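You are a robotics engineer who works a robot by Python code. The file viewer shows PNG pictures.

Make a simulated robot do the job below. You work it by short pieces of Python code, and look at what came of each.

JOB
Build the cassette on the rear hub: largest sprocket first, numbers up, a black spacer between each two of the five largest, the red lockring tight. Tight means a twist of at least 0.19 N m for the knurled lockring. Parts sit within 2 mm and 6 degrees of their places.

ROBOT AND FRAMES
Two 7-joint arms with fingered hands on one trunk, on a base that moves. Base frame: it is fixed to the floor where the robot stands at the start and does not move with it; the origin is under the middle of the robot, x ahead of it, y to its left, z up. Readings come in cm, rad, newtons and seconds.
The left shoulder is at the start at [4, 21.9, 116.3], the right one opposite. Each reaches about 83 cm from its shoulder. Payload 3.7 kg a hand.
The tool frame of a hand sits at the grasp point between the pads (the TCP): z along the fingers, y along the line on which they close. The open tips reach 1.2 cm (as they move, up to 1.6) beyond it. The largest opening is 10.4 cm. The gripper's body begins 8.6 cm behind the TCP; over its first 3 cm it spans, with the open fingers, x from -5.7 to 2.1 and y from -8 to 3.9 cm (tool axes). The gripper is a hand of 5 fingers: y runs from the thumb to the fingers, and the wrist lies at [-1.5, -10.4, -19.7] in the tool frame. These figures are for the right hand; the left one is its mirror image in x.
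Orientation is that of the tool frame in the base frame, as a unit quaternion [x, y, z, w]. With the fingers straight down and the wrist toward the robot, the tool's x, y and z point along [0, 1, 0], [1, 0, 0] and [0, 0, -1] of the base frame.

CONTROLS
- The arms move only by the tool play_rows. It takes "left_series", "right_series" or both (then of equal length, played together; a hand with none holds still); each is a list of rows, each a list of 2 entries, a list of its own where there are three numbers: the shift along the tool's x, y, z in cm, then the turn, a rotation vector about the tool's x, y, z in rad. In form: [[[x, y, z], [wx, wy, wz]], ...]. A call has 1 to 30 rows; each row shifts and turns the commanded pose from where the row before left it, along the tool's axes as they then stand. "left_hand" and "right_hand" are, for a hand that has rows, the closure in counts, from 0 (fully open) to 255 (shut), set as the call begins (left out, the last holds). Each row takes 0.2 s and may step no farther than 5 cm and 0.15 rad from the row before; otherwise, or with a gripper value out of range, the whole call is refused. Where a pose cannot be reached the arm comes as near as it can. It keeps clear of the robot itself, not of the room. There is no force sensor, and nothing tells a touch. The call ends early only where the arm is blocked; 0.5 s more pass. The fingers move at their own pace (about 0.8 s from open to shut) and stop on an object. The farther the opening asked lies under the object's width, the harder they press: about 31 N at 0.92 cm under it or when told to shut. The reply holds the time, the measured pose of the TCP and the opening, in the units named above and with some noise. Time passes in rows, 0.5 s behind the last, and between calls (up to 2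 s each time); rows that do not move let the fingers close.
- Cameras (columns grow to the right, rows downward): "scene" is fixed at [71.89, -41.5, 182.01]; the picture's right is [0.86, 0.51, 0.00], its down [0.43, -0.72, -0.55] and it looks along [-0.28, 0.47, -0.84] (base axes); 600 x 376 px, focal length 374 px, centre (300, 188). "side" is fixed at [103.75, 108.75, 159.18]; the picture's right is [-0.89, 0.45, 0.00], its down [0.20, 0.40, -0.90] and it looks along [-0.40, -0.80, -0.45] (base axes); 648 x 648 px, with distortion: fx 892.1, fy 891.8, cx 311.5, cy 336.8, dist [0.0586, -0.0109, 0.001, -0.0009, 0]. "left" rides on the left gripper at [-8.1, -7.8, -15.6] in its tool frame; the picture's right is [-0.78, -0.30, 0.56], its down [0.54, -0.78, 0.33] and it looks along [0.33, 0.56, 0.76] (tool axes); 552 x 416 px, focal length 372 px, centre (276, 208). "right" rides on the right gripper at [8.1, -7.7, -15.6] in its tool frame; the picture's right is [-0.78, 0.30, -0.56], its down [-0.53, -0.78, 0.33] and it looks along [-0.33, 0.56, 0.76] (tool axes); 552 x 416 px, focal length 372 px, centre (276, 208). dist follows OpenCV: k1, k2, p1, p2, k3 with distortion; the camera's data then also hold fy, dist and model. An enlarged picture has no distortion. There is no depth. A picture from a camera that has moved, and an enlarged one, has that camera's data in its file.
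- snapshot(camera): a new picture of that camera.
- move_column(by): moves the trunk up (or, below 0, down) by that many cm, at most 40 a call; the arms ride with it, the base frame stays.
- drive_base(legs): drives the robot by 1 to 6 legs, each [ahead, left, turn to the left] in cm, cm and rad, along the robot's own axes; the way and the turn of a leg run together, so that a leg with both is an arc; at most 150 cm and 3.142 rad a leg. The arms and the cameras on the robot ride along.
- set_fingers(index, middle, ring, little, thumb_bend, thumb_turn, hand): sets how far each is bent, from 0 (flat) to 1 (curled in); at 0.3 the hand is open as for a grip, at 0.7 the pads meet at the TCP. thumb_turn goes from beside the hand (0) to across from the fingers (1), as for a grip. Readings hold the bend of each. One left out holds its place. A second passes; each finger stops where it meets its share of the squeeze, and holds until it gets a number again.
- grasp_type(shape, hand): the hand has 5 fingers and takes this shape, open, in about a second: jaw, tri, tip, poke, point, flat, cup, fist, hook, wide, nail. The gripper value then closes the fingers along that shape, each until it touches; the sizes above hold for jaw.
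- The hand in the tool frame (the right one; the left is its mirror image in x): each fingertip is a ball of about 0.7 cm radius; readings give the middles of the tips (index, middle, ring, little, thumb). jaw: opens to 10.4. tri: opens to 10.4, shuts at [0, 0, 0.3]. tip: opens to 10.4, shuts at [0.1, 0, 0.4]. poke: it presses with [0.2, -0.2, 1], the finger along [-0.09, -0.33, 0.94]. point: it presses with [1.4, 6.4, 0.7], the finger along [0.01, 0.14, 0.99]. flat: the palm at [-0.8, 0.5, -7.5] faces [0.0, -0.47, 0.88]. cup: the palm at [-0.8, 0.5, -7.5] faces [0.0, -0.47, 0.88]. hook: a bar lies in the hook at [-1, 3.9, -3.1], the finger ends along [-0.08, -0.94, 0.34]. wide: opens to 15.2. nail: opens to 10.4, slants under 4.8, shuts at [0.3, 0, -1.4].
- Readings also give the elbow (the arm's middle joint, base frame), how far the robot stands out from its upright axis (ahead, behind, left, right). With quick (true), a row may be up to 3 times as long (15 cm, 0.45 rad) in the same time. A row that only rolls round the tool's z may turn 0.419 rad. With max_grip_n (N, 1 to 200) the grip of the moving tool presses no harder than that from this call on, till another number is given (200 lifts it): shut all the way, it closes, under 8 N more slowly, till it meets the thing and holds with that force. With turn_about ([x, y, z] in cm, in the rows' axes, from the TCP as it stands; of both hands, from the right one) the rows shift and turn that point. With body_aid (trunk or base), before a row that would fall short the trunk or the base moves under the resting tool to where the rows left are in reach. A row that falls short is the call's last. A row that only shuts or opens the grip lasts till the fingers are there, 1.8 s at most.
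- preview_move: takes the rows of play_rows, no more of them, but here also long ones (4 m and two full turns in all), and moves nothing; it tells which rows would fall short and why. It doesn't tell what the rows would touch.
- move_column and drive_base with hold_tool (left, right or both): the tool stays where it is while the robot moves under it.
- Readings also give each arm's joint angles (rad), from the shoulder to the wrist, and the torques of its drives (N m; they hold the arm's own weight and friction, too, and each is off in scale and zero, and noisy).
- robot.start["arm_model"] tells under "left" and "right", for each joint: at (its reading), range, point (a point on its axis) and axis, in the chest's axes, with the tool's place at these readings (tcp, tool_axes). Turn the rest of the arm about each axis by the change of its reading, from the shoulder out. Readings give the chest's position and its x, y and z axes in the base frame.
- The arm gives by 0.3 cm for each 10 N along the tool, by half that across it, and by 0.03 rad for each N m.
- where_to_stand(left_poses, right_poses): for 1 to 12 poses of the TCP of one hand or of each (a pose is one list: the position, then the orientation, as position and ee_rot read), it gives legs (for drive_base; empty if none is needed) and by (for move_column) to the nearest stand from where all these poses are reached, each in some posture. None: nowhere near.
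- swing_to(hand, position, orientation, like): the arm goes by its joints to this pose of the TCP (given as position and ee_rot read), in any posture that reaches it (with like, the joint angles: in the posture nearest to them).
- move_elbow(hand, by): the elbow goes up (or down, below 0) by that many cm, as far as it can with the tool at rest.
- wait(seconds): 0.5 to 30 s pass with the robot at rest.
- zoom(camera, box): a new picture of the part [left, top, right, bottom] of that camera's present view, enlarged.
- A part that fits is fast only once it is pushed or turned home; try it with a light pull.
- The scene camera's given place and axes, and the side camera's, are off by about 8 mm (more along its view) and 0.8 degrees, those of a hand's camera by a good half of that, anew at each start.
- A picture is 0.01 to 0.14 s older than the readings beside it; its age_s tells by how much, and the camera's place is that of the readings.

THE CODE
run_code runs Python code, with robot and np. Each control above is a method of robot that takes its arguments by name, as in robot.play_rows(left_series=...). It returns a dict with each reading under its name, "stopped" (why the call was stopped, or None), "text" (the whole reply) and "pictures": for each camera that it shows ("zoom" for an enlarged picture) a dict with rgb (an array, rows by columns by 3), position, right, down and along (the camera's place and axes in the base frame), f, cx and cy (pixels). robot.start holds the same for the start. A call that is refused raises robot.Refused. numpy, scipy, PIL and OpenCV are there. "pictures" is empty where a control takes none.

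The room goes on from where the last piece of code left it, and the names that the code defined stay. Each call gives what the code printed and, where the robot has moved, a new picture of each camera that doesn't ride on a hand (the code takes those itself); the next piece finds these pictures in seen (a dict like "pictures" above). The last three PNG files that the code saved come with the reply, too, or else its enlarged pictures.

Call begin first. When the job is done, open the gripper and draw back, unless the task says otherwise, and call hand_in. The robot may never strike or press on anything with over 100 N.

Request:
begin()

```text
The code runs in /workdir/runs/start0.
clock: 0.0
left_position: [34.9, 31.89, 122.34]
left_ee_rot: [0.706, 0.708, -0.001, 0.0]
left_width: 10.37
left_shape: jaw
left_bend: [0.3, 0.3, 0.3, 0.3, 0.3, 0.97]
left_fingertips: [[-0.62, 5.81, 0.25], [1.07, 5.9, 0.39], [2.83, 5.93, -0.02], [4.31, 5.72, -1.9], [-0.04, -5.91, 0.24]]
left_joint angles: [0.169, 2.009, 0.56, 2.061, 1.932, -1.428, 0.684]
left_joint torques: [4.7, 9.12, 3.26, -3.36, -0.73, 0.47, 0.11]
left_elbow: [3.28, 50.41, 130.67]
right_position: [29.16, -4.38, 119.83]
right_ee_rot: [0.707, 0.707, -0.001, -0.001]
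right_width: 10.35
right_shape: jaw
right_bend: [0.3, 0.3, 0.3, 0.3, 0.3, 0.97]
right_fingertips: [[0.56, 5.83, 0.31], [-1.15, 5.88, 0.38], [-2.79, 5.94, 0.05], [-4.34, 5.62, -1.91], [-0.03, -5.93, 0.22]]
right_joint angles: [2.342, 0.476, -1.332, 2.183, -1.304, 1.745, -1.396]
right_joint torques: [7.99, -0.47, 1.86, -5.91, -0.83, 0.16, 0.0]
right_elbow: [24.64, -34.77, 136.88]
trunk travel left (down, up): [-40.0, 7.1]
robot x, y, heading: [-0.09, 0.2, 0.001]
stands out: [42.4, 34.4, 58.1, 41.1]
chest position: [0.05, 0.17, 116.28]
chest axes: [[1.0, 0.0, -0.0006], [0.0, 1.0, -0.0012], [0.0006, 0.0012, 1.0]]
at 0 s; pictures: scene, side
```

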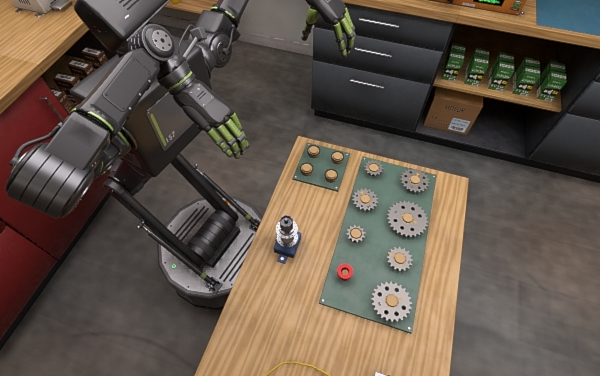

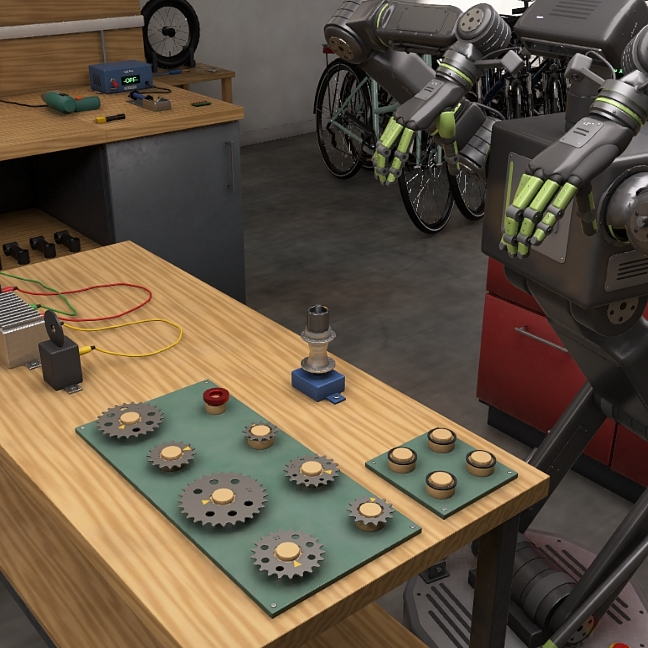

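```python
from PIL import Image
import cv2, json
print(robot.start.keys())
print(robot.start['arm_model'])
for k,v in robot.start['pictures'].items():
    print(k,{a:b for a,b in v.items() if a!='rgb'})
r=robot.zoom(camera='side',box=[270,280,380,410]); 
print(r['text'])
z=r['pictures']['zoom']; print({a:b for a,b in z.items() if a!='rgb'}, z['rgb'].shape)
Image.fromarray(z['rgb']).save('a.png')
r=robot.zoom(camera='side',box=[70,370,330,630]); Image.fromarray(r['pictures']['zoom']['rgb']).save('b.png')
r=robot.zoom(camera='scene',box=[260,130,460,340]); Image.fromarray(r['pictures']['zoom']['rgb']).save('c.png')
```

```text
dict_keys(['stopped', 'text', 'clock', 'left_position', 'left_ee_rot', 'left_width', 'left_shape', 'left_bend', 'left_fingertips', 'left_joint angles', 'left_joint torques', 'left_elbow', 'right_position', 'right_ee_rot', 'right_width', 'right_shape', 'right_bend', 'right_fingertips', 'right_joint angles', 'right_joint torques', 'right_elbow', 'trunk travel left (down, up)', 'robot x, y, heading', 'stands out', 'chest position', 'chest axes', 'pictures', 'arm_model'])
{'left': {'at': [0.16895, 2.00905, 0.56077, 2.06071, 1.93278, -1.42716, 0.68487], 'range': [[-1.15192, 2.96706], [-0.40143, 2.56563], [-2.56563, 2.56563], [0.03491, 2.51327], [-2.86234, 2.86234], [-2.00713, 2.00713], [-3.00197, 3.00197]], 'point': [[3.94, 14.92, 0.08], [3.94, 21.77, 0.09], [3.25, 30.38, 4.08], [3.17, 50.02, 14.62], [10.3, 45.55, 19.2], [24.21, 33.09, 26.11], [27.53, 33.1, 21.72]], 'axis': [[0.0, -1.0, -0.0012], [0.9857, -0.0002, 0.1686], [0.0715, -0.905, -0.4194], [0.6535, 0.3602, -0.6658], [-0.6986, 0.6256, -0.3473], [-0.5039, -0.7747, -0.3819], [-0.6027, -0.0013, 0.7979]], 'slides': [False, False, False, False, False, False, False], 'tcp': [34.68, 31.62, 6.4], 'tool_axes':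 [[-0.0011, 1.0, 0.0008], [1.0, 0.0011, 0.0012], [0.0012, 0.0008, -1.0]]}, 'right': {'at': [2.3431, 0.47595, -1.33169, 2.18358, -1.30324, 1.74463, -1.39557], 'range': [[-1.15192, 2.96706], [-0.40143, 2.56563], [-2.56563, 2.56563], [0.03491, 2.51327], [-2.86234, 2.86234], [-2.00713, 2.00713], [-3.00197, 3.00197]], 'point': [[3.94, -15.21, 0.04], [3.94, -22.06, 0.03], [9.99, -26.42, 5.93], [24.43, -34.89, 20.66], [23.39, -25.56, 22.58], [18.6, -6.25, 23.32], [21.91, -6.24, 18.93]], 'axis': [[0.0, -1.0, -0.0012], [0.6982, 0.0009, -0.7159], [0.6364, -0.4589, 0.62], [-0.756, -0.2113, 0.6195], [-0.2406, 0.9699, 0.0372], [-0.7869, -0.1725, -0.5924], [0.6012, 0.0015, -0.7991]], 'slides': [False, False, False, False, False, False, False], 'tcp': [29.03, -4.71, 3.59], 'tool_axes': [[0.0005, 1.0, 0.0023], [1.0, -0.0005, -0.0007], [-0.0007, 0.0023, -1.0]]}}
scene {'position': array([ 71.89, -41.5 , 182.01]), 'right': array([0.8582, 0.5134, 0.    ]), 'down': array([ 0.43  , -0.7188, -0.5463]), 'along': array([-0.2804,  0.4688, -0.8376]), 'f': 373.7, 'cx': 300.0, 'cy': 188.0, 'age_s': 0.096}
right {'position': array([ 21.48,   3.66, 135.48]), 'right': array([ 0.2969, -0.7755,  0.557 ]), 'down': array([-0.7775, -0.535 , -0.3303]), 'along': array([ 0.5542, -0.3351, -0.7619]), 'f': 372.5, 'cx': 276.0, 'cy': 208.0, 'age_s': 0.102}
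left {'position': array([ 27.11,  23.8 , 138.01]), 'right': array([-0.2944, -0.7778, -0.5553]), 'down': array([-0.7786,  0.5322, -0.3327]), 'along': array([ 0.5542,  0.3344, -0.7622]), 'f': 372.5, 'cx': 276.0, 'cy': 208.0, 'age_s': 0.113}
side {'position': array([103.75, 108.75, 159.18]), 'right': array([-0.8946,  0.4469,  0.    ]), 'down': array([ 0.1994,  0.3991, -0.895 ]), 'along': array([-0.4   , -0.8006, -0.4461]), 'f': 892.1, 'cx': 311.5, 'cy': 336.8, 'fy': 891.8, 'dist': array([ 0.0586, -0.0109,  0.001 , -0.0009,  0.    ]), 'model': 'radial', 'age_s': 0.11}
4.98 times; it has an f, cx and cy of its own
{'position': array([103.75, 108.75, 159.18]), 'right': array([-0.8946,  0.4469,  0.    ]), 'down': array([ 0.1994,  0.3991, -0.895 ]), 'along': array([-0.4   , -0.8006, -0.4461]), 'f': 4444.7, 'cx': 256.6, 'cy': 283.1, 'age_s': 0.11} (648, 648, 3)
at 0 s; pictures: a.png, b.png, c.png
```

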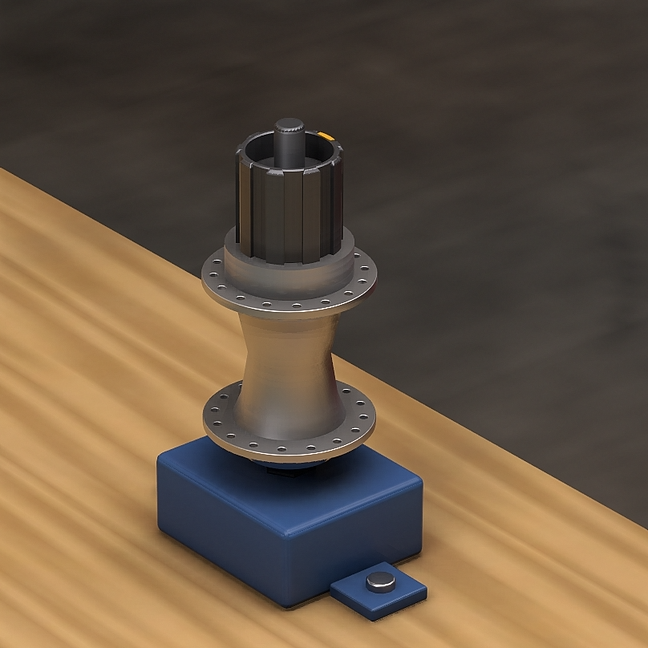

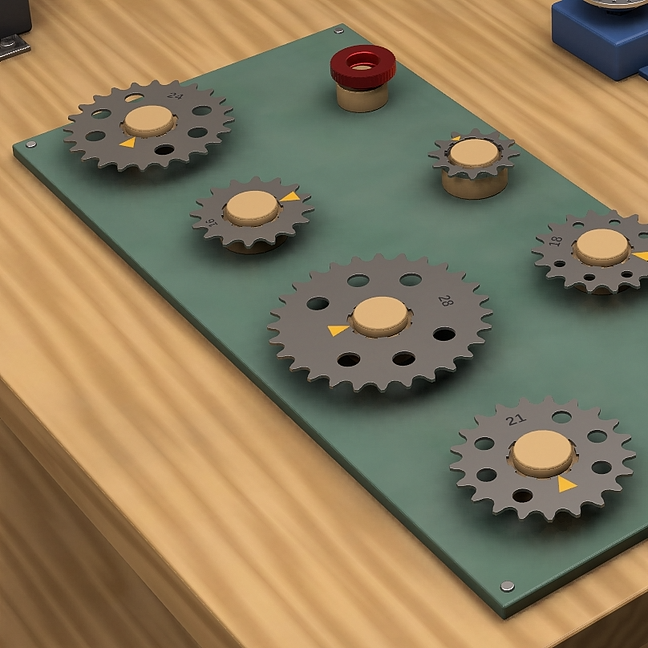

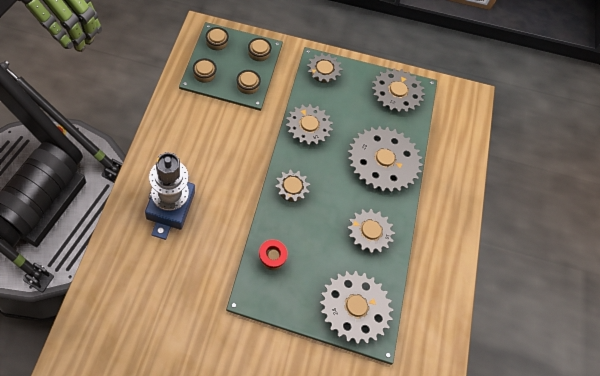

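```python
def zoom(cam,box,name=None):
    r=robot.zoom(camera=cam,box=[int(b) for b in box]); z=r['pictures']['zoom']
    if name: Image.fromarray(z['rgb']).save(name)
    return z
side_pts={'24':(131,420),'16':(171,454),'28':(223,499),'21':(288,554),'lock':(216,398),'12':(260,433),'18':(311,470),'14':(370,511),'hub':(318,322)}
Z={}
for k,(u,v) in side_pts.items():
    Z['side',k]=zoom('side',[u-54,v-54,u+54,v+54])
def mosaic(ims,cols,name,size=None):
    if size: ims=[cv2.resize(i,size,interpolation=cv2.INTER_AREA) for i in ims]
    h,w=ims[0].shape[:2]
    rows=(len(ims)+cols-1)//cols
    M=np.zeros((rows*h,cols*w,3),np.uint8)
    for i,im in enumerate(ims):
        M[(i//cols)*h:(i//cols+1)*h,(i%cols)*w:(i%cols+1)*w]=im
    Image.fromarray(M).save(name)
ks=list(side_pts)
mosaic([Z['side',k]['rgb'] for k in ks[:4]],2,'a.png')
mosaic([Z['side',k]['rgb'] for k in ks[4:8]],2,'b.png')
Z['side','sp']=zoom('side',[380,400,510,530],'c.png')
```

```text
at 0 s; pictures: a.png, b.png, c.png
```

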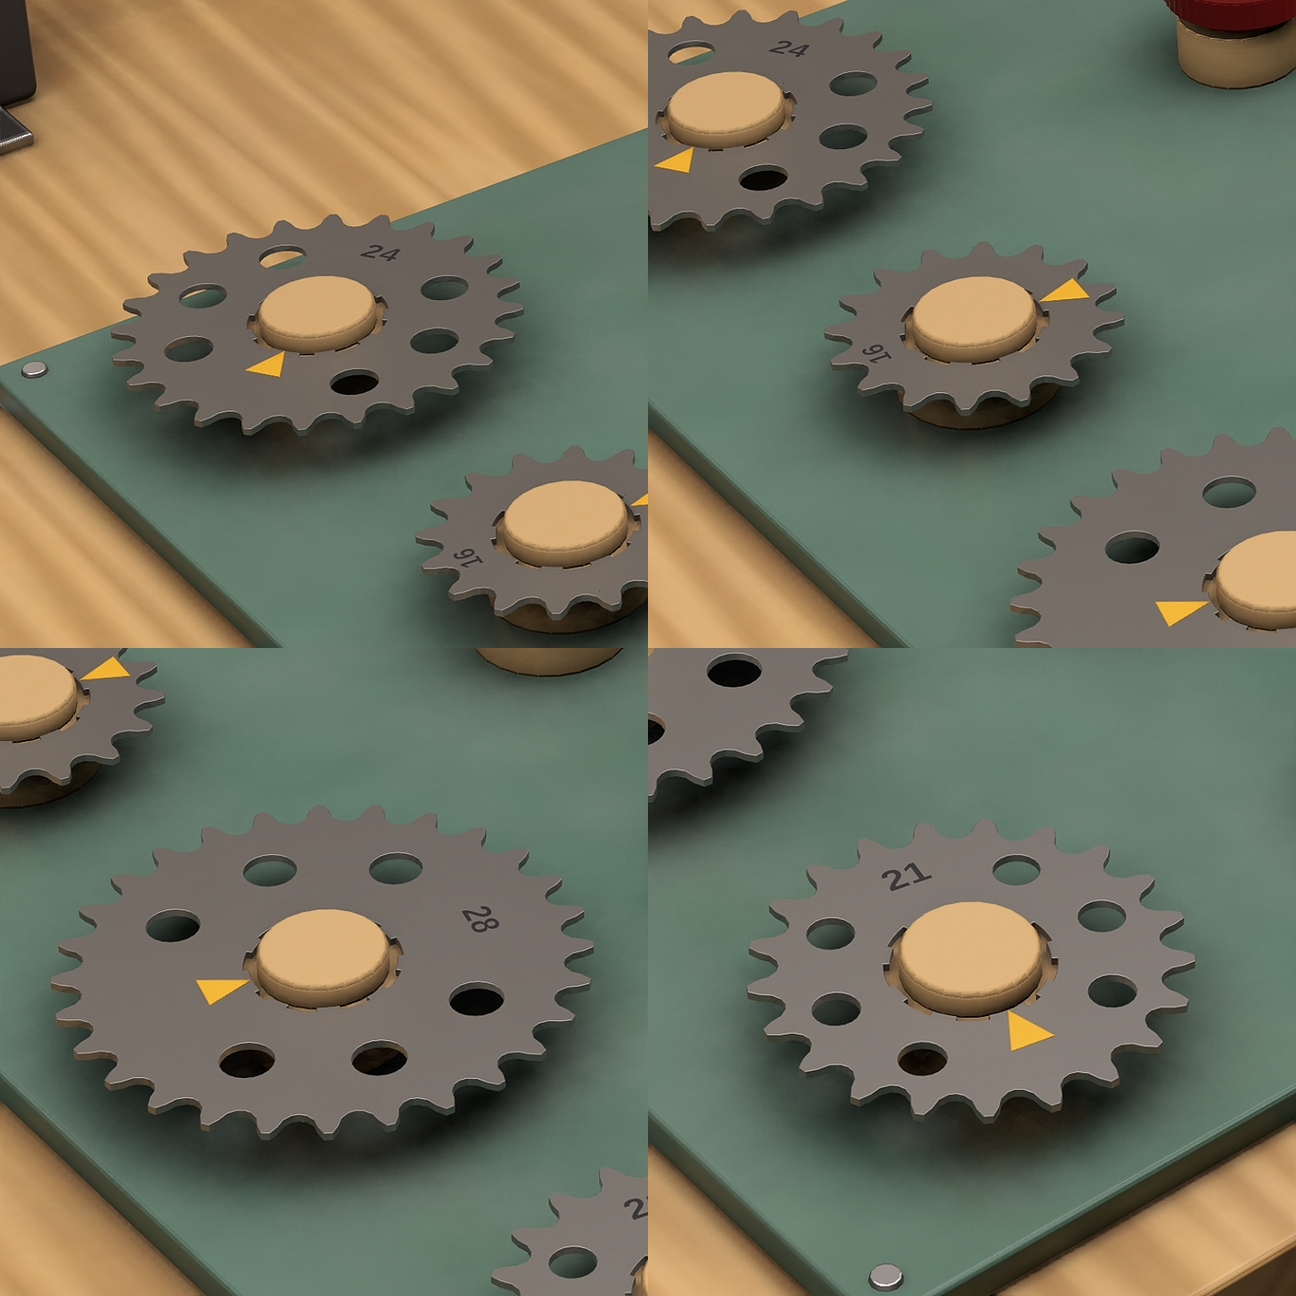

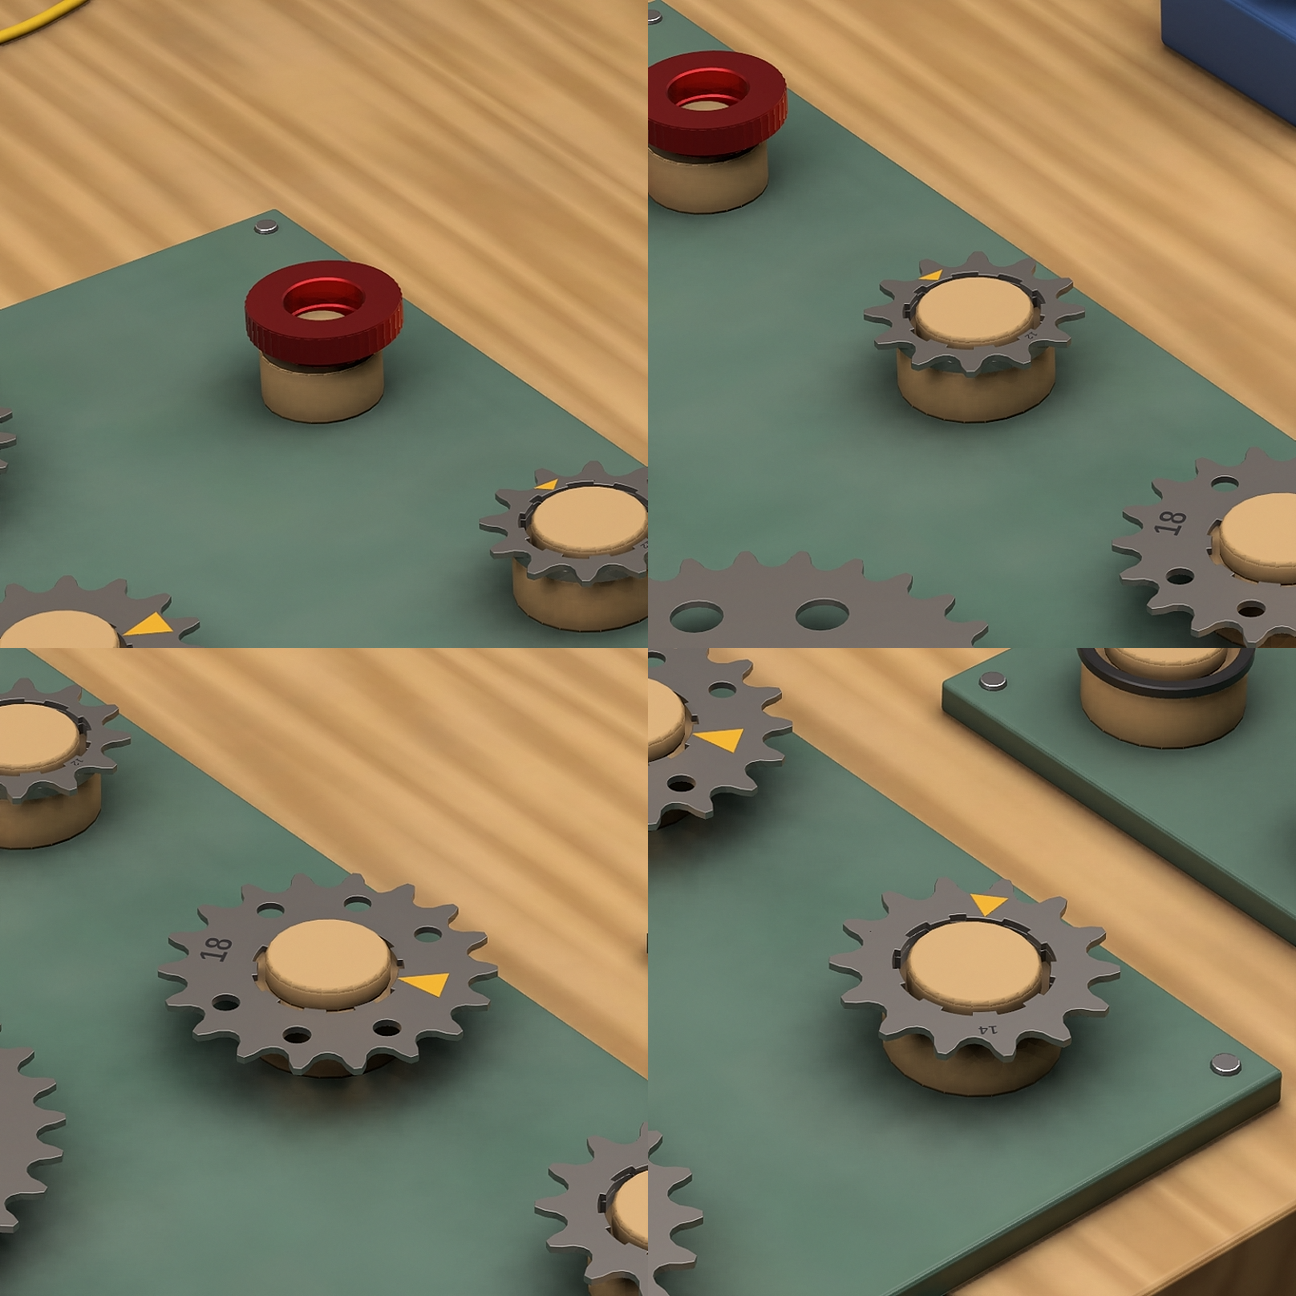

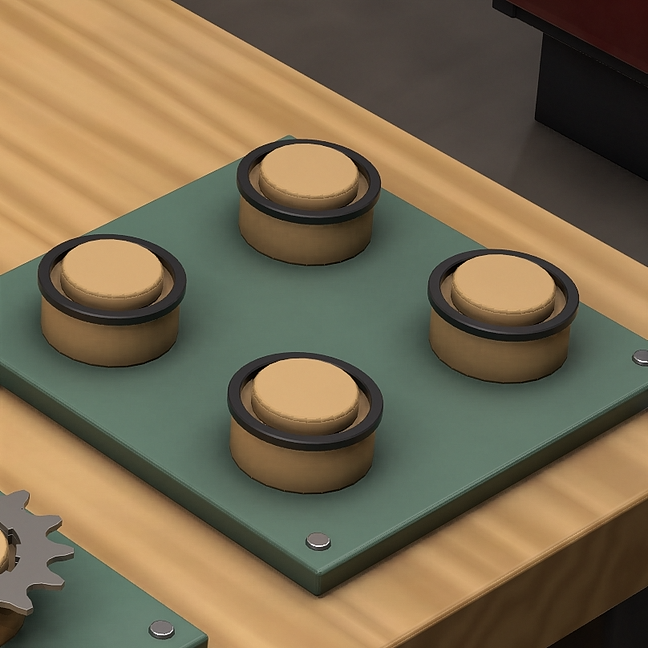

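```python
scene_pts={'24':(391,301),'16':(399,259),'28':(407,219),'21':(415,180),'lock':(345,272),'12':(356,233),'18':(365,199),'14':(373,168),'hub':(287,228),'sp':(322,165)}
for k,(u,v) in scene_pts.items():
    Z['scene',k]=zoom('scene',[u-50,v-31,u+50,v+31])
ks=list(scene_pts)
mosaic([Z['scene',k]['rgb'] for k in ks[:6]],2,'a.png')
mosaic([Z['scene',k]['rgb'] for k in ks[6:]],2,'b.png')
mosaic([robot.start['pictures']['left']['rgb'],robot.start['pictures']['right']['rgb']],2,'c.png')
```

```text
at 0 s; pictures: a.png, b.png, c.png
```

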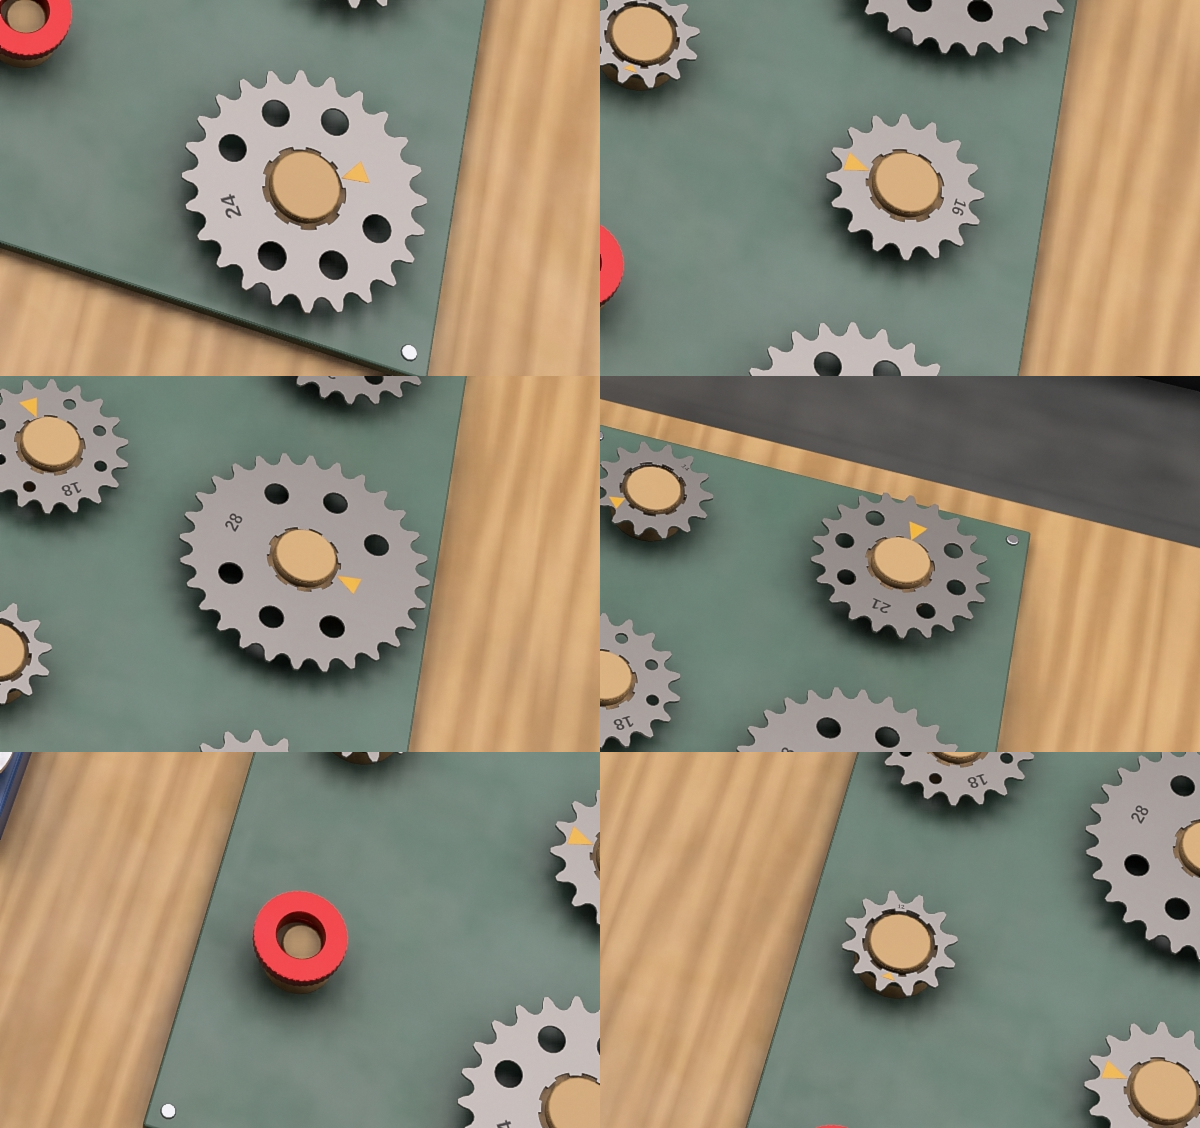

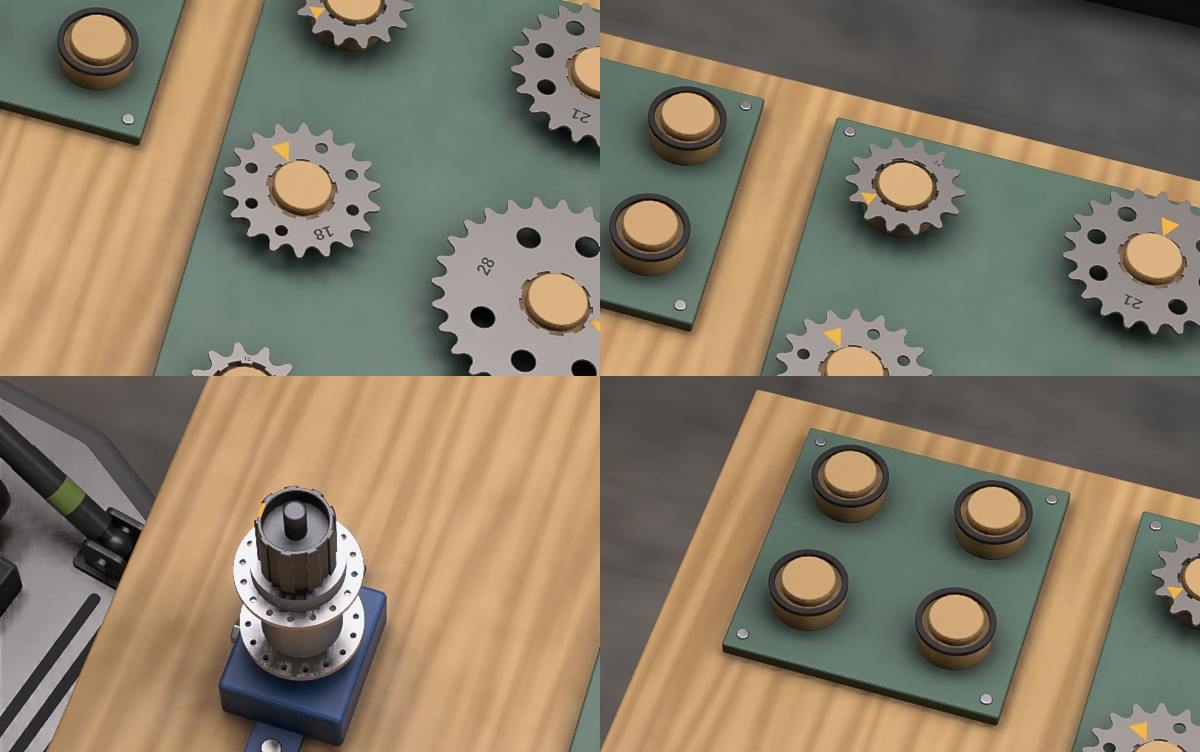

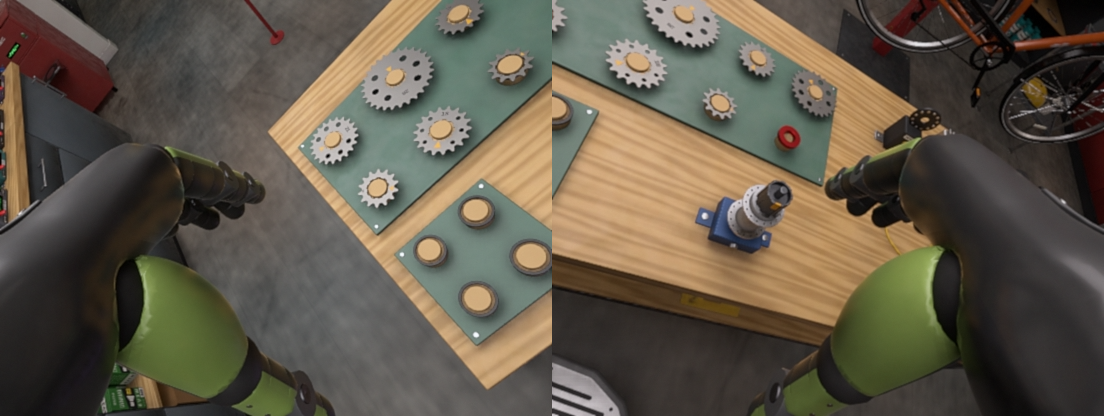

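```python
from scipy.spatial.transform import Rotation as Rot
from scipy.optimize import least_squares
def ray(c,u,v):
    d=np.array(c['along'])+np.array(c['right'])*(u-c['cx'])/c['f']+np.array(c['down'])*(v-c['cy'])/c.get('fy',c['f'])
    return np.array(c['position'],float),d/np.linalg.norm(d)
def proj(c,P):
    d=np.asarray(P,float)-np.array(c['position'])
    z=d@np.array(c['along'])
    return np.stack([c['cx']+c['f']*(d@np.array(c['right']))/z,c['cy']+c['f']*(d@np.array(c['down']))/z],-1)
def tri(rs):
    A=np.zeros((3,3));b=np.zeros(3)
    for o,d in rs:
        M=np.eye(3)-np.outer(d,d);A+=M;b+=M@o
    P=np.linalg.solve(A,b)
    return P,[round(float(np.linalg.norm(np.cross(P-o,d))),3) for o,d in rs]
def onz(c,u,v,z):
    o,d=ray(c,u,v); return o+d*(z-o[2])/d[2]
obs={'24':((318,305),(306,185)),'16':((326,311),(306,182)),'28':((324,297),(306,180)),'21':((323,296),(302,183)),'12':((327,310),(302,188)),'18':((329,308),(303,187)),'14':((327,311),(307,185)),'lock':((324,298),(301,182))}
P0={}
for k,(a,b) in obs.items():
    P,e=tri([ray(Z['side',k],*a),ray(Z['scene',k],*b)]);P0[k]=P;print(k,P.round(2),e)
for k,(a,b) in {'s1':((308,170),(208,202)),'s2':((504,281),(250,98)),'s3':((305,387),(393,133)),'s4':((112,266),(356,241))}.items():
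    P,e=tri([ray(Z['side','sp'],*a),ray(Z['scene','sp'],*b)]);P0[k]=P;print(k,P.round(2),e)
Image.fromarray(Z['side','hub']['rgb']).save('a.png')
```

```text
24 [77.15 -6.1  88.59] [0.373, 0.373]
16 [74.54  5.5  88.49] [0.319, 0.319]
28 [71.74 18.06 88.5 ] [0.345, 0.345]
21 [68.71 31.67 88.48] [0.28, 0.28]
12 [61.25  6.2  88.52] [0.38, 0.38]
18 [58.61 17.69 88.37] [0.398, 0.398]
14 [56.04 29.36 88.46] [0.379, 0.379]
lock [63.66 -5.5  89.32] [0.394, 0.394]
s1 [38.   18.74 88.4 ] [0.391, 0.391]
s2 [36.36 25.94 88.34] [0.465, 0.465]
s3 [44.12 27.67 88.38] [0.384, 0.384]
s4 [45.76 20.45 88.44] [0.388, 0.388]
at 0 s; pictures: a.png
```

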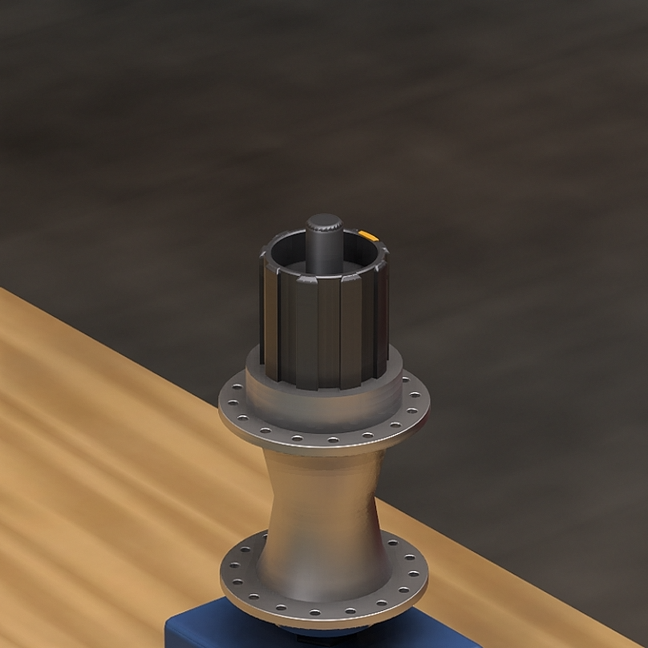

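```python
P,e=tri([ray(Z['side','hub'],324,221),ray(Z['scene','hub'],294,135)]);P0['axle']=P;print('axle',P.round(2),e)
P,e=tri([ray(Z['side','hub'],324.5,252),ray(Z['scene','hub'],295,144)]);P0['hubtop']=P;print('hubtop',P.round(2),e)
Pm,e=tri([ray(Z['side','hub'],368,236),ray(Z['scene','hub'],262,134)]);print('mark',Pm.round(2),e,np.degrees(np.arctan2(*(Pm-P)[[1,0]])))
marks={'24':(356,175),'16':(254,163),'28':(350,208),'21':(317,154),'12':(288,224),'18':(282,151),'14':(269,198)}
for k,m in marks.items():
    c=Z['scene',k]; zc=P0[k][2]-(0.0 if k in('12','14') else 0.35)
    d=onz(c,*m,zc)-onz(c,*obs[k][1],P0[k][2]); print(k,np.degrees(np.arctan2(d[1],d[0])).round(0))
c=Z['side','hub']; dist=(P0['hubtop']-c['position'])@c['along']; print('px/cm',c['f']/dist, 'dia',130/(c['f']/dist))
for k in ['28','24','21','18','16','14','12','lock']:
    c=Z['side',k]; dist=(P0[k]-c['position'])@c['along']; print(k,c['f']/dist)
AM=robot.start['arm_model']
def fk(hand,q,full=False):
    m=AM[hand]; R=np.eye(3); t=np.zeros(3); pts=[];axs=[]
    for i in range(7):
        a=np.array(m['axis'][i]);a=a/np.linalg.norm(a);p=np.array(m['point'][i])
        pts.append(R@p+t);axs.append(R@a)
        Ri=Rot.from_rotvec(a*(q[i]-m['at'][i])).as_matrix()
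        t=R@(p-Ri@p)+t; R=R@Ri
    pos=R@np.array(m['tcp'])+t; Rt=R@np.array(m['tool_axes']).T
    return (pos,Rt,np.array(pts),np.array(axs)) if full else (pos,Rt)
print(fk('right',AM['right']['at']))
print(robot.where_to_stand(right_poses=[[77,-6,88.5,0.707,0.707,0,0],[44,-5,103,0.707,0.707,0,0]])['text'])
print(robot.where_to_stand(left_poses=[[71.7,18,88.5,0.707,0.707,0,0],[44,-5,103,0.707,0.707,0,0]])['text'])
```

```text
axle [ 45.99  -5.48 100.79] [0.453, 0.453]
hubtop [45.98 -5.43 99.92] [0.444, 0.444]
mark [44.55 -5.74 99.95] [0.461, 0.461] -167.8463877092665
24 44.0
16 -176.0
28 -3.0
21 90.0
12 -83.0
18 139.0
14 -127.0
px/cm 37.97572994341763 dia 3.4232390053777757
28 45.8830829497592
24 40.01633353864473
21 50.06077536862554
18 43.71538416597303
16 42.623599524917836
14 46.94994622342285
12 41.04378016749731
lock 38.632198077741755
(array([29.03, -4.71,  3.59]), array([[ 5.0e-04,  1.0e+00, -7.0e-04],
       [ 1.0e+00, -5.0e-04,  2.3e-03],
       [ 2.3e-03, -7.0e-04, -1.0e+00]]))
legs: [[15.0, 0.0, 0.0]]
by: -10.0
legs: [[15.0, -7.5, 0.0]]
by: 0.0
at 0 s; pictures: scene, side
```

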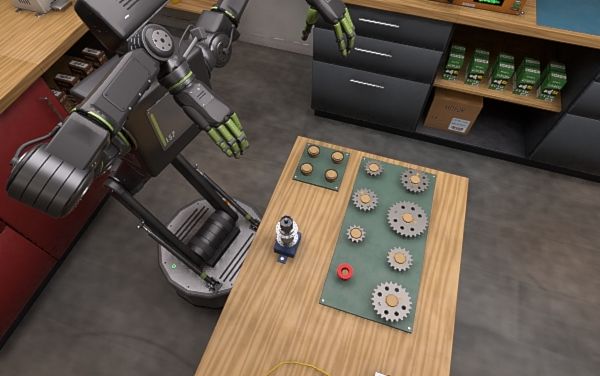

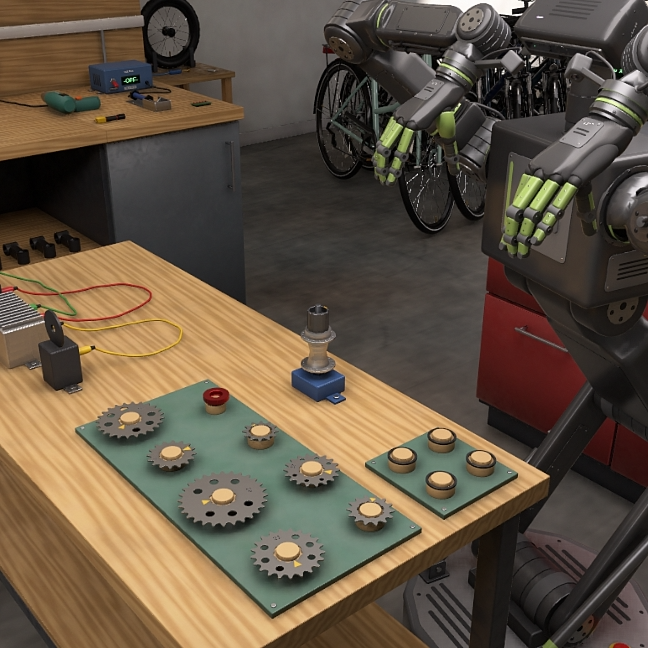

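```python
sc=robot.start['pictures']['scene']
for p in [(299,137),(468,178),(195,376),(451,376)]: print(onz(sc,*p,85.7).round(1))
zoom('side',[348,348,648,648],'a.png'); zoom('scene',[80,60,330,330],'b.png')
def Rdown(psi):
    y=np.array([np.cos(psi),np.sin(psi),0]);z=np.array([0,0,-1.]);return np.stack([np.cross(y,z),y,z],1)
def ik(hand,pos,R,q0,iters=60,margin=0.05):
    m=AM[hand];lo=np.array(m['range'])[:,0]+margin;hi=np.array(m['range'])[:,1]-margin
    q=np.clip(np.array(q0,float),lo,hi)
    for it in range(iters):
        p,Rt,pts,axs=fk(hand,q,True)
        e=np.r_[pos-p,20*Rot.from_matrix(R@Rt.T).as_rotvec()]
        if np.linalg.norm(e)<0.03: return q,True
        J=np.r_[np.cross(axs,p-pts).T,20*axs.T]
        free=np.ones(7)
        for _ in range(3):
            Jf=J*free
            dq=Jf.T@np.linalg.solve(Jf@Jf.T+4*np.eye(6),e)
            bad=((q<=lo+1e-6)&(dq<0))|((q>=hi-1e-6)&(dq>0))
            if not bad.any():break
            free[bad]=0
        dq*=min(1,0.4/max(1e-9,np.abs(dq).max()))
        q=np.clip(q+dq,lo,hi)
    return q,False
def yawrange(hand,P,chest):
    # continuous range starting from nominal
    best=None
    for psi0 in ([0,-45,-90] if hand=='left' else [0,45,90]):
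        q,ok=ik(hand,np.array(P)-chest,Rdown(np.radians(psi0)),AM[hand]['at'],150)
        if ok: break
    if not ok: return None
    out=[]
    for s in(-1,1):
        qq=q;a=psi0
        while abs(a)<270:
            q2,ok=ik(hand,np.array(P)-chest,Rdown(np.radians(a+10*s)),qq,40)
            if not ok:break
            qq=q2;a+=10*s
        out.append(a)
    return out
import time
t=time.time()
for chest in [np.array([0,0,116.3]),np.array([10,0,110.]),np.array([15,0,110.]),np.array([15,8,110.])]:
    print(chest)
    for hand in['left','right']:
        print(hand,{k:yawrange(hand,P0[k]+[0,0,2 if k=='hubtop' else 0],chest) for k in ['hubtop','28','24','21','18','16','14','12','lock','s1','s3']})
print(time.time()-t)
```

```text
[28.8 29.9 85.7]
[82.9 42.6 85.7]
[ 45.5 -44.7  85.7]
[ 96.4 -14.3  85.7]
[  0.    0.  116.3]
left {'hubtop': None, '28': None, '24': None, '21': None, '18': None, '16': None, '14': [-40, 20], '12': None, 'lock': None, 's1': [-130, 10], 's3': [-110, 60]}
right {'hubtop': [-270, 50], '28': None, '24': None, '21': None, '18': [5, 45], '16': None, '14': None, '12': [-40, 40], 'lock': [-70, 30], 's1': [-10, 80], 's3': [45, 65]}
[ 10.   0. 110.]
left {'hubtop': None, '28': None, '24': None, '21': [-40, 40], '18': [-100, 20], '16': None, '14': [-130, 90], '12': None, 'lock': None, 's1': [-270, -80], 's3': [-235, -25]}
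right {'hubtop': [-270, 70], '28': None, '24': [-50, 30], '21': None, '18': [-10, 60], '16': [-30, 30], '14': None, '12': [-70, 60], 'lock': [-120, 50], 's1': [15, 95], 's3': [45, 75]}
[ 15.   0. 110.]
left {'hubtop': None, '28': [-55, -5], '24': None, '21': [-70, 70], '18': [-120, 30], '16': None, '14': [-190, 110], '12': None, 'lock': None, 's1': None, 's3': [-250, -50]}
right {'hubtop': [-270, 80], '28': [0, 50], '24': [-80, 30], '21': None, '18': [-20, 70], '16': [-50, 40], '14': None, '12': [-90, 60], 'lock': [-270, 50], 's1': [25, 95], 's3': [60, 90]}
[ 15.   8. 110.]
left {'hubtop': None, '28': None, '24': None, '21': [-70, 30], '18': [-95, -15], '16': None, '14': [-140, 50], '12': None, 'lock': None, 's1': None, 's3': [-190, -70]}
right {'hubtop': None, '28': [-40, 50], '24': [-90, 30], '21': [35, 45], '18': [-70, 70], '16': [-80, 40], '14': [0, 70], '12': [-270, 60], 'lock': [-270, 40], 's1': [-10, 160], 's3': [15, 85]}
21.869653463363647
at 0 s; pictures: a.png, b.png
```

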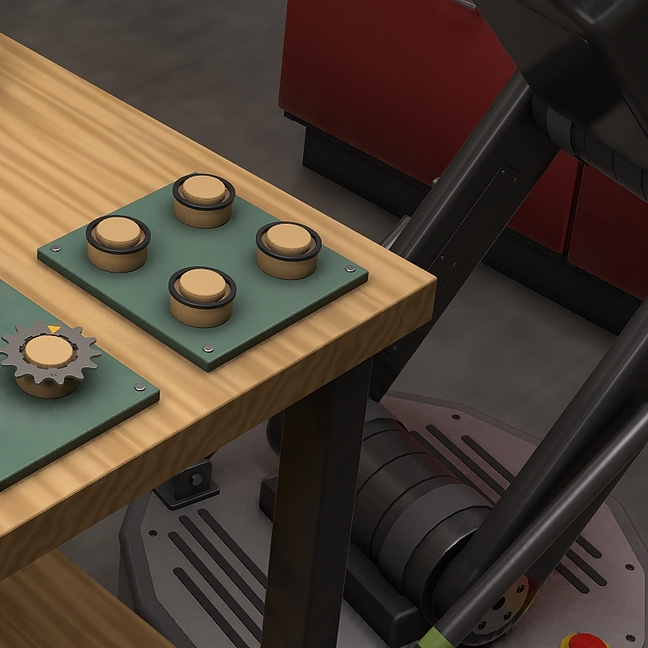

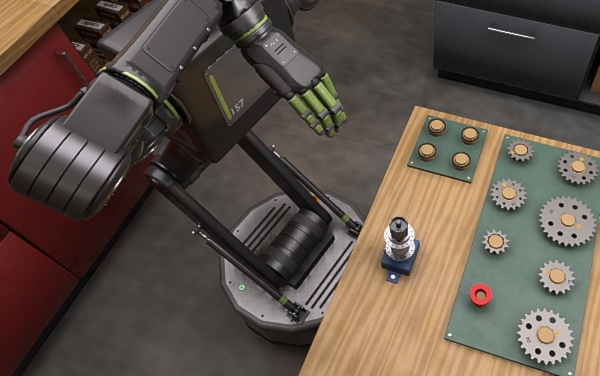

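```python
zb=zoom('scene',[140,170,290,320],'a.png'); zs=zoom('side',[380,470,648,648],'b.png')
zs2=zoom('side',[0,400,480,648],'c.png')
zc=zoom('scene',[80,60,330,330])
pts=[(219,265),(224,240),(245,212),(275,195),(228,295),(245,315),(275,328),(305,330)]
for z in [10,15,20,25,30,35]:
    print(z,[round(float(np.hypot(*onz(zc,*p,z)[:2])),1) for p in pts])
```

```text
10 [30.5, 33.1, 35.0, 35.2, 26.3, 23.5, 21.0, 20.6]
15 [28.3, 30.3, 31.7, 31.8, 25.2, 23.4, 22.0, 22.3]
20 [26.3, 27.6, 28.4, 28.4, 24.3, 23.6, 23.2, 24.0]
25 [24.5, 25.0, 25.1, 24.9, 23.7, 24.0, 24.5, 25.7]
30 [22.9, 22.5, 21.8, 21.5, 23.4, 24.6, 25.9, 27.5]
35 [21.7, 20.3, 18.7, 18.1, 23.5, 25.4, 27.4, 29.2]
at 0 s; pictures: a.png, b.png, c.png
```

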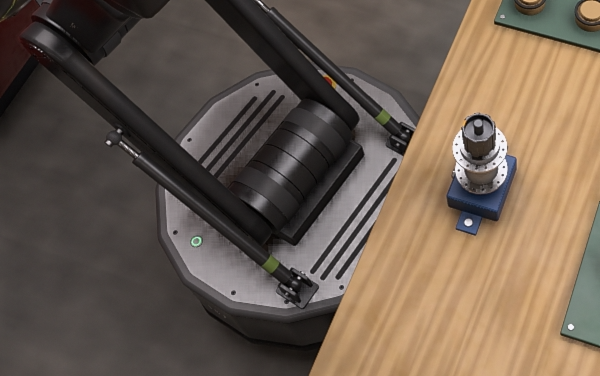

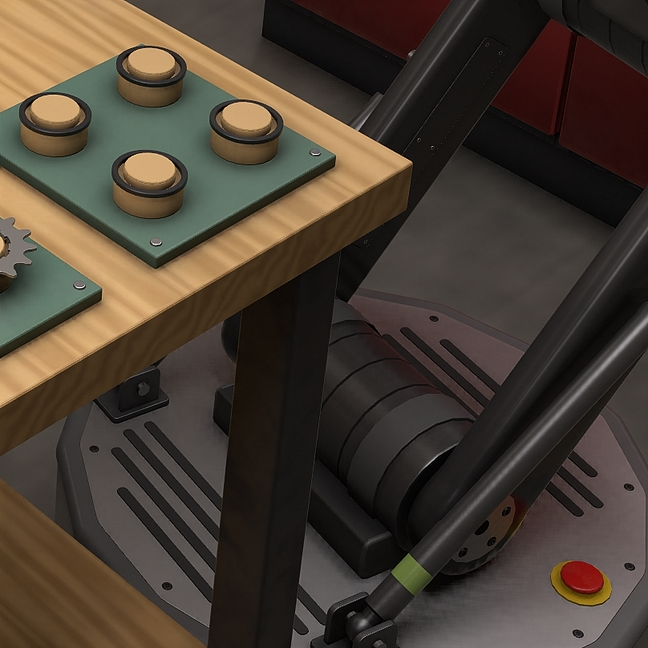

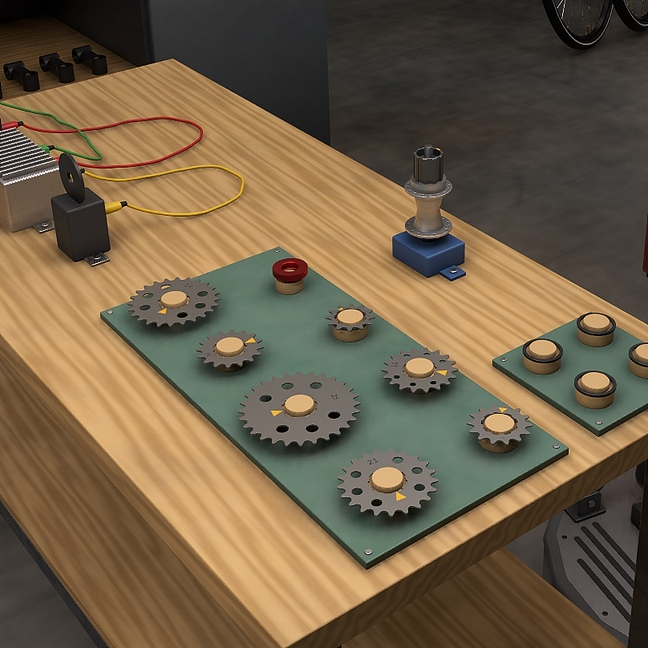

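```python
for z in [15,20,25,30,40]:
    print(z,onz(zs,0,480,z).round(1),onz(zs,205,648,z).round(1))
for z in [82,78,74]: print('leg',z,[onz(zs,*p,z).round(1) for p in [(240,315),(298,280),(341,250)]])
print(onz(zs,410,163,85.7))
rng=np.random.default_rng(0)
def ik_multi(hand,pos,R,n=12,seeds=()):
    m=AM[hand];lo=np.array(m['range'])[:,0];hi=np.array(m['range'])[:,1]
    out=[]
    for i in range(n+len(seeds)):
        q0=seeds[i] if i<len(seeds) else lo+(hi-lo)*rng.uniform(0.1,0.9,7)
        q,ok=ik(hand,pos,R,q0,50)
        if ok: out.append(q)
    return out
for q in ik_multi('left',P0['hubtop']+[0,0,2]-np.array([10,0,110]),Rdown(np.radians(-45)),20): print(q.round(2),fk('left',q,True)[2][3].round(0))
print()
for q in ik_multi('right',P0['hubtop']+[0,0,2]-np.array([10,0,110]),Rdown(np.radians(0)),20): print(q.round(2),fk('right',q,True)[2][3].round(0))
```

```text
15 [ 21.5 -21.4  15. ] [16.1  3.4 15. ]
20 [ 24.4 -16.9  20. ] [19.2  7.1 20. ]
25 [ 27.2 -12.4  25. ] [22.2 10.7 25. ]
30 [30.1 -7.9 30. ] [25.2 14.4 30. ]
40 [35.8  1.2 40. ] [31.3 21.7 40. ]
leg 82 [array([41.6, 34. , 82. ]), array([36.9, 33. , 82. ]), array([33. , 31.9, 82. ])]
leg 78 [array([38.4, 30.2, 78. ]), array([33.4, 29.1, 78. ]), array([29.3, 27.9, 78. ])]
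leg 74 [array([35.1, 26.3, 74. ]), array([29.9, 25.2, 74. ]), array([25.7, 24. , 74. ])]
[27.7233572  30.91777385 85.7       ]
[ 2.87 -0.03 -2.44  2.1   2.81 -0.18  0.16] [14. 19. 30.]
[ 1.25  0.1  -0.82  2.1  -2.13  1.94 -2.38] [34. 24. -9.]
[ 1.64  0.34 -1.22  2.1  -1.86  1.5  -2.18] [34. 31.  3.]
[ 1.24  0.1  -0.82  2.1   1.   -1.95  0.76] [34. 23. -9.]
[ 2.77  0.08 -2.35  2.1  -0.97  0.28 -2.41] [17. 23. 29.]
[ 1.44  0.25 -1.02  2.1   1.17 -1.71  0.88] [35. 28. -3.]
[ 1.27  0.13 -0.85  2.1   1.04 -1.91  0.78] [35. 24. -8.]
[ 2.92 -0.09 -2.49  2.1   0.19  0.17  2.81] [12. 18. 30.]
[ 1.79  0.38 -1.36  2.1  -1.79  1.35 -2.14] [33. 32.  7.]

[ 2.01  0.52 -1.52  2.29  1.4  -1.65  1.77] [ 30. -36.  12.]
[ 1.69  0.45 -1.21  2.29  1.27 -1.96  1.69] [ 33. -34.   4.]
[ 1.69  0.46 -1.21  2.29  1.27 -1.95  1.69] [ 33. -34.   4.]
[ 1.69  0.46 -1.21  2.29  1.27 -1.95  1.69] [ 33. -34.   4.]
[ 2.46  0.45 -1.95  2.29  1.56 -1.22  1.81] [ 23. -34.  22.]
at 0 s; pictures: none, as the robot has not moved
```

```python
rs=robot.start['pictures']['right']
Image.fromarray(cv2.resize(rs['rgb'],None,fx=2,fy=2)).save('a.png')
ARM={}
for h in['left','right']:
    p,R,pts,axs=fk(h,np.zeros(7),True); ARM[h]=dict(p=p,R=R,pts=pts,axs=axs); print(h,p.round(2),'\n',pts.round(2),'\n',axs.round(3),'\n',R.round(3))
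```

```text
left [  0.42  20.37 -82.94] 
 [[  3.94  14.92   0.08]
 [  3.94  21.77   0.09]
 [  3.94  21.78  -9.42]
 [  5.94  21.81 -31.62]
 [  3.94  21.82 -40.99]
 [  3.94  21.84 -60.9 ]
 [  3.94  21.85 -66.41]] 
 [[ 0.    -1.    -0.001]
 [ 1.     0.     0.   ]
 [-0.001 -0.001  1.   ]
 [-0.    -1.    -0.001]
 [-0.    -0.001  1.   ]
 [-0.    -1.    -0.001]
 [-0.    -0.001  1.   ]] 
 [[ 0.     0.799 -0.601]
 [ 1.     0.001  0.001]
 [ 0.001 -0.601 -0.799]]
right [  0.44 -20.46 -83.  ] 
 [[ 3.940e+00 -1.521e+01  4.000e-02]
 [ 3.940e+00 -2.206e+01  3.000e-02]
 [ 3.950e+00 -2.204e+01 -9.480e+00]
 [ 5.950e+00 -2.202e+01 -3.168e+01]
 [ 3.960e+00 -2.201e+01 -4.106e+01]
 [ 3.970e+00 -2.199e+01 -6.097e+01]
 [ 3.970e+00 -2.197e+01 -6.646e+01]] 
 [[ 0.    -1.    -0.001]
 [-1.     0.    -0.001]
 [ 0.001  0.001 -1.   ]
 [-0.    -1.    -0.001]
 [ 0.001  0.001 -1.   ]
 [-0.    -1.    -0.001]
 [ 0.     0.001 -1.   ]] 
 [[-0.     0.799 -0.601]
 [ 1.     0.001  0.001]
 [ 0.001 -0.601 -0.799]]
at 0 s; pictures: a.png
```

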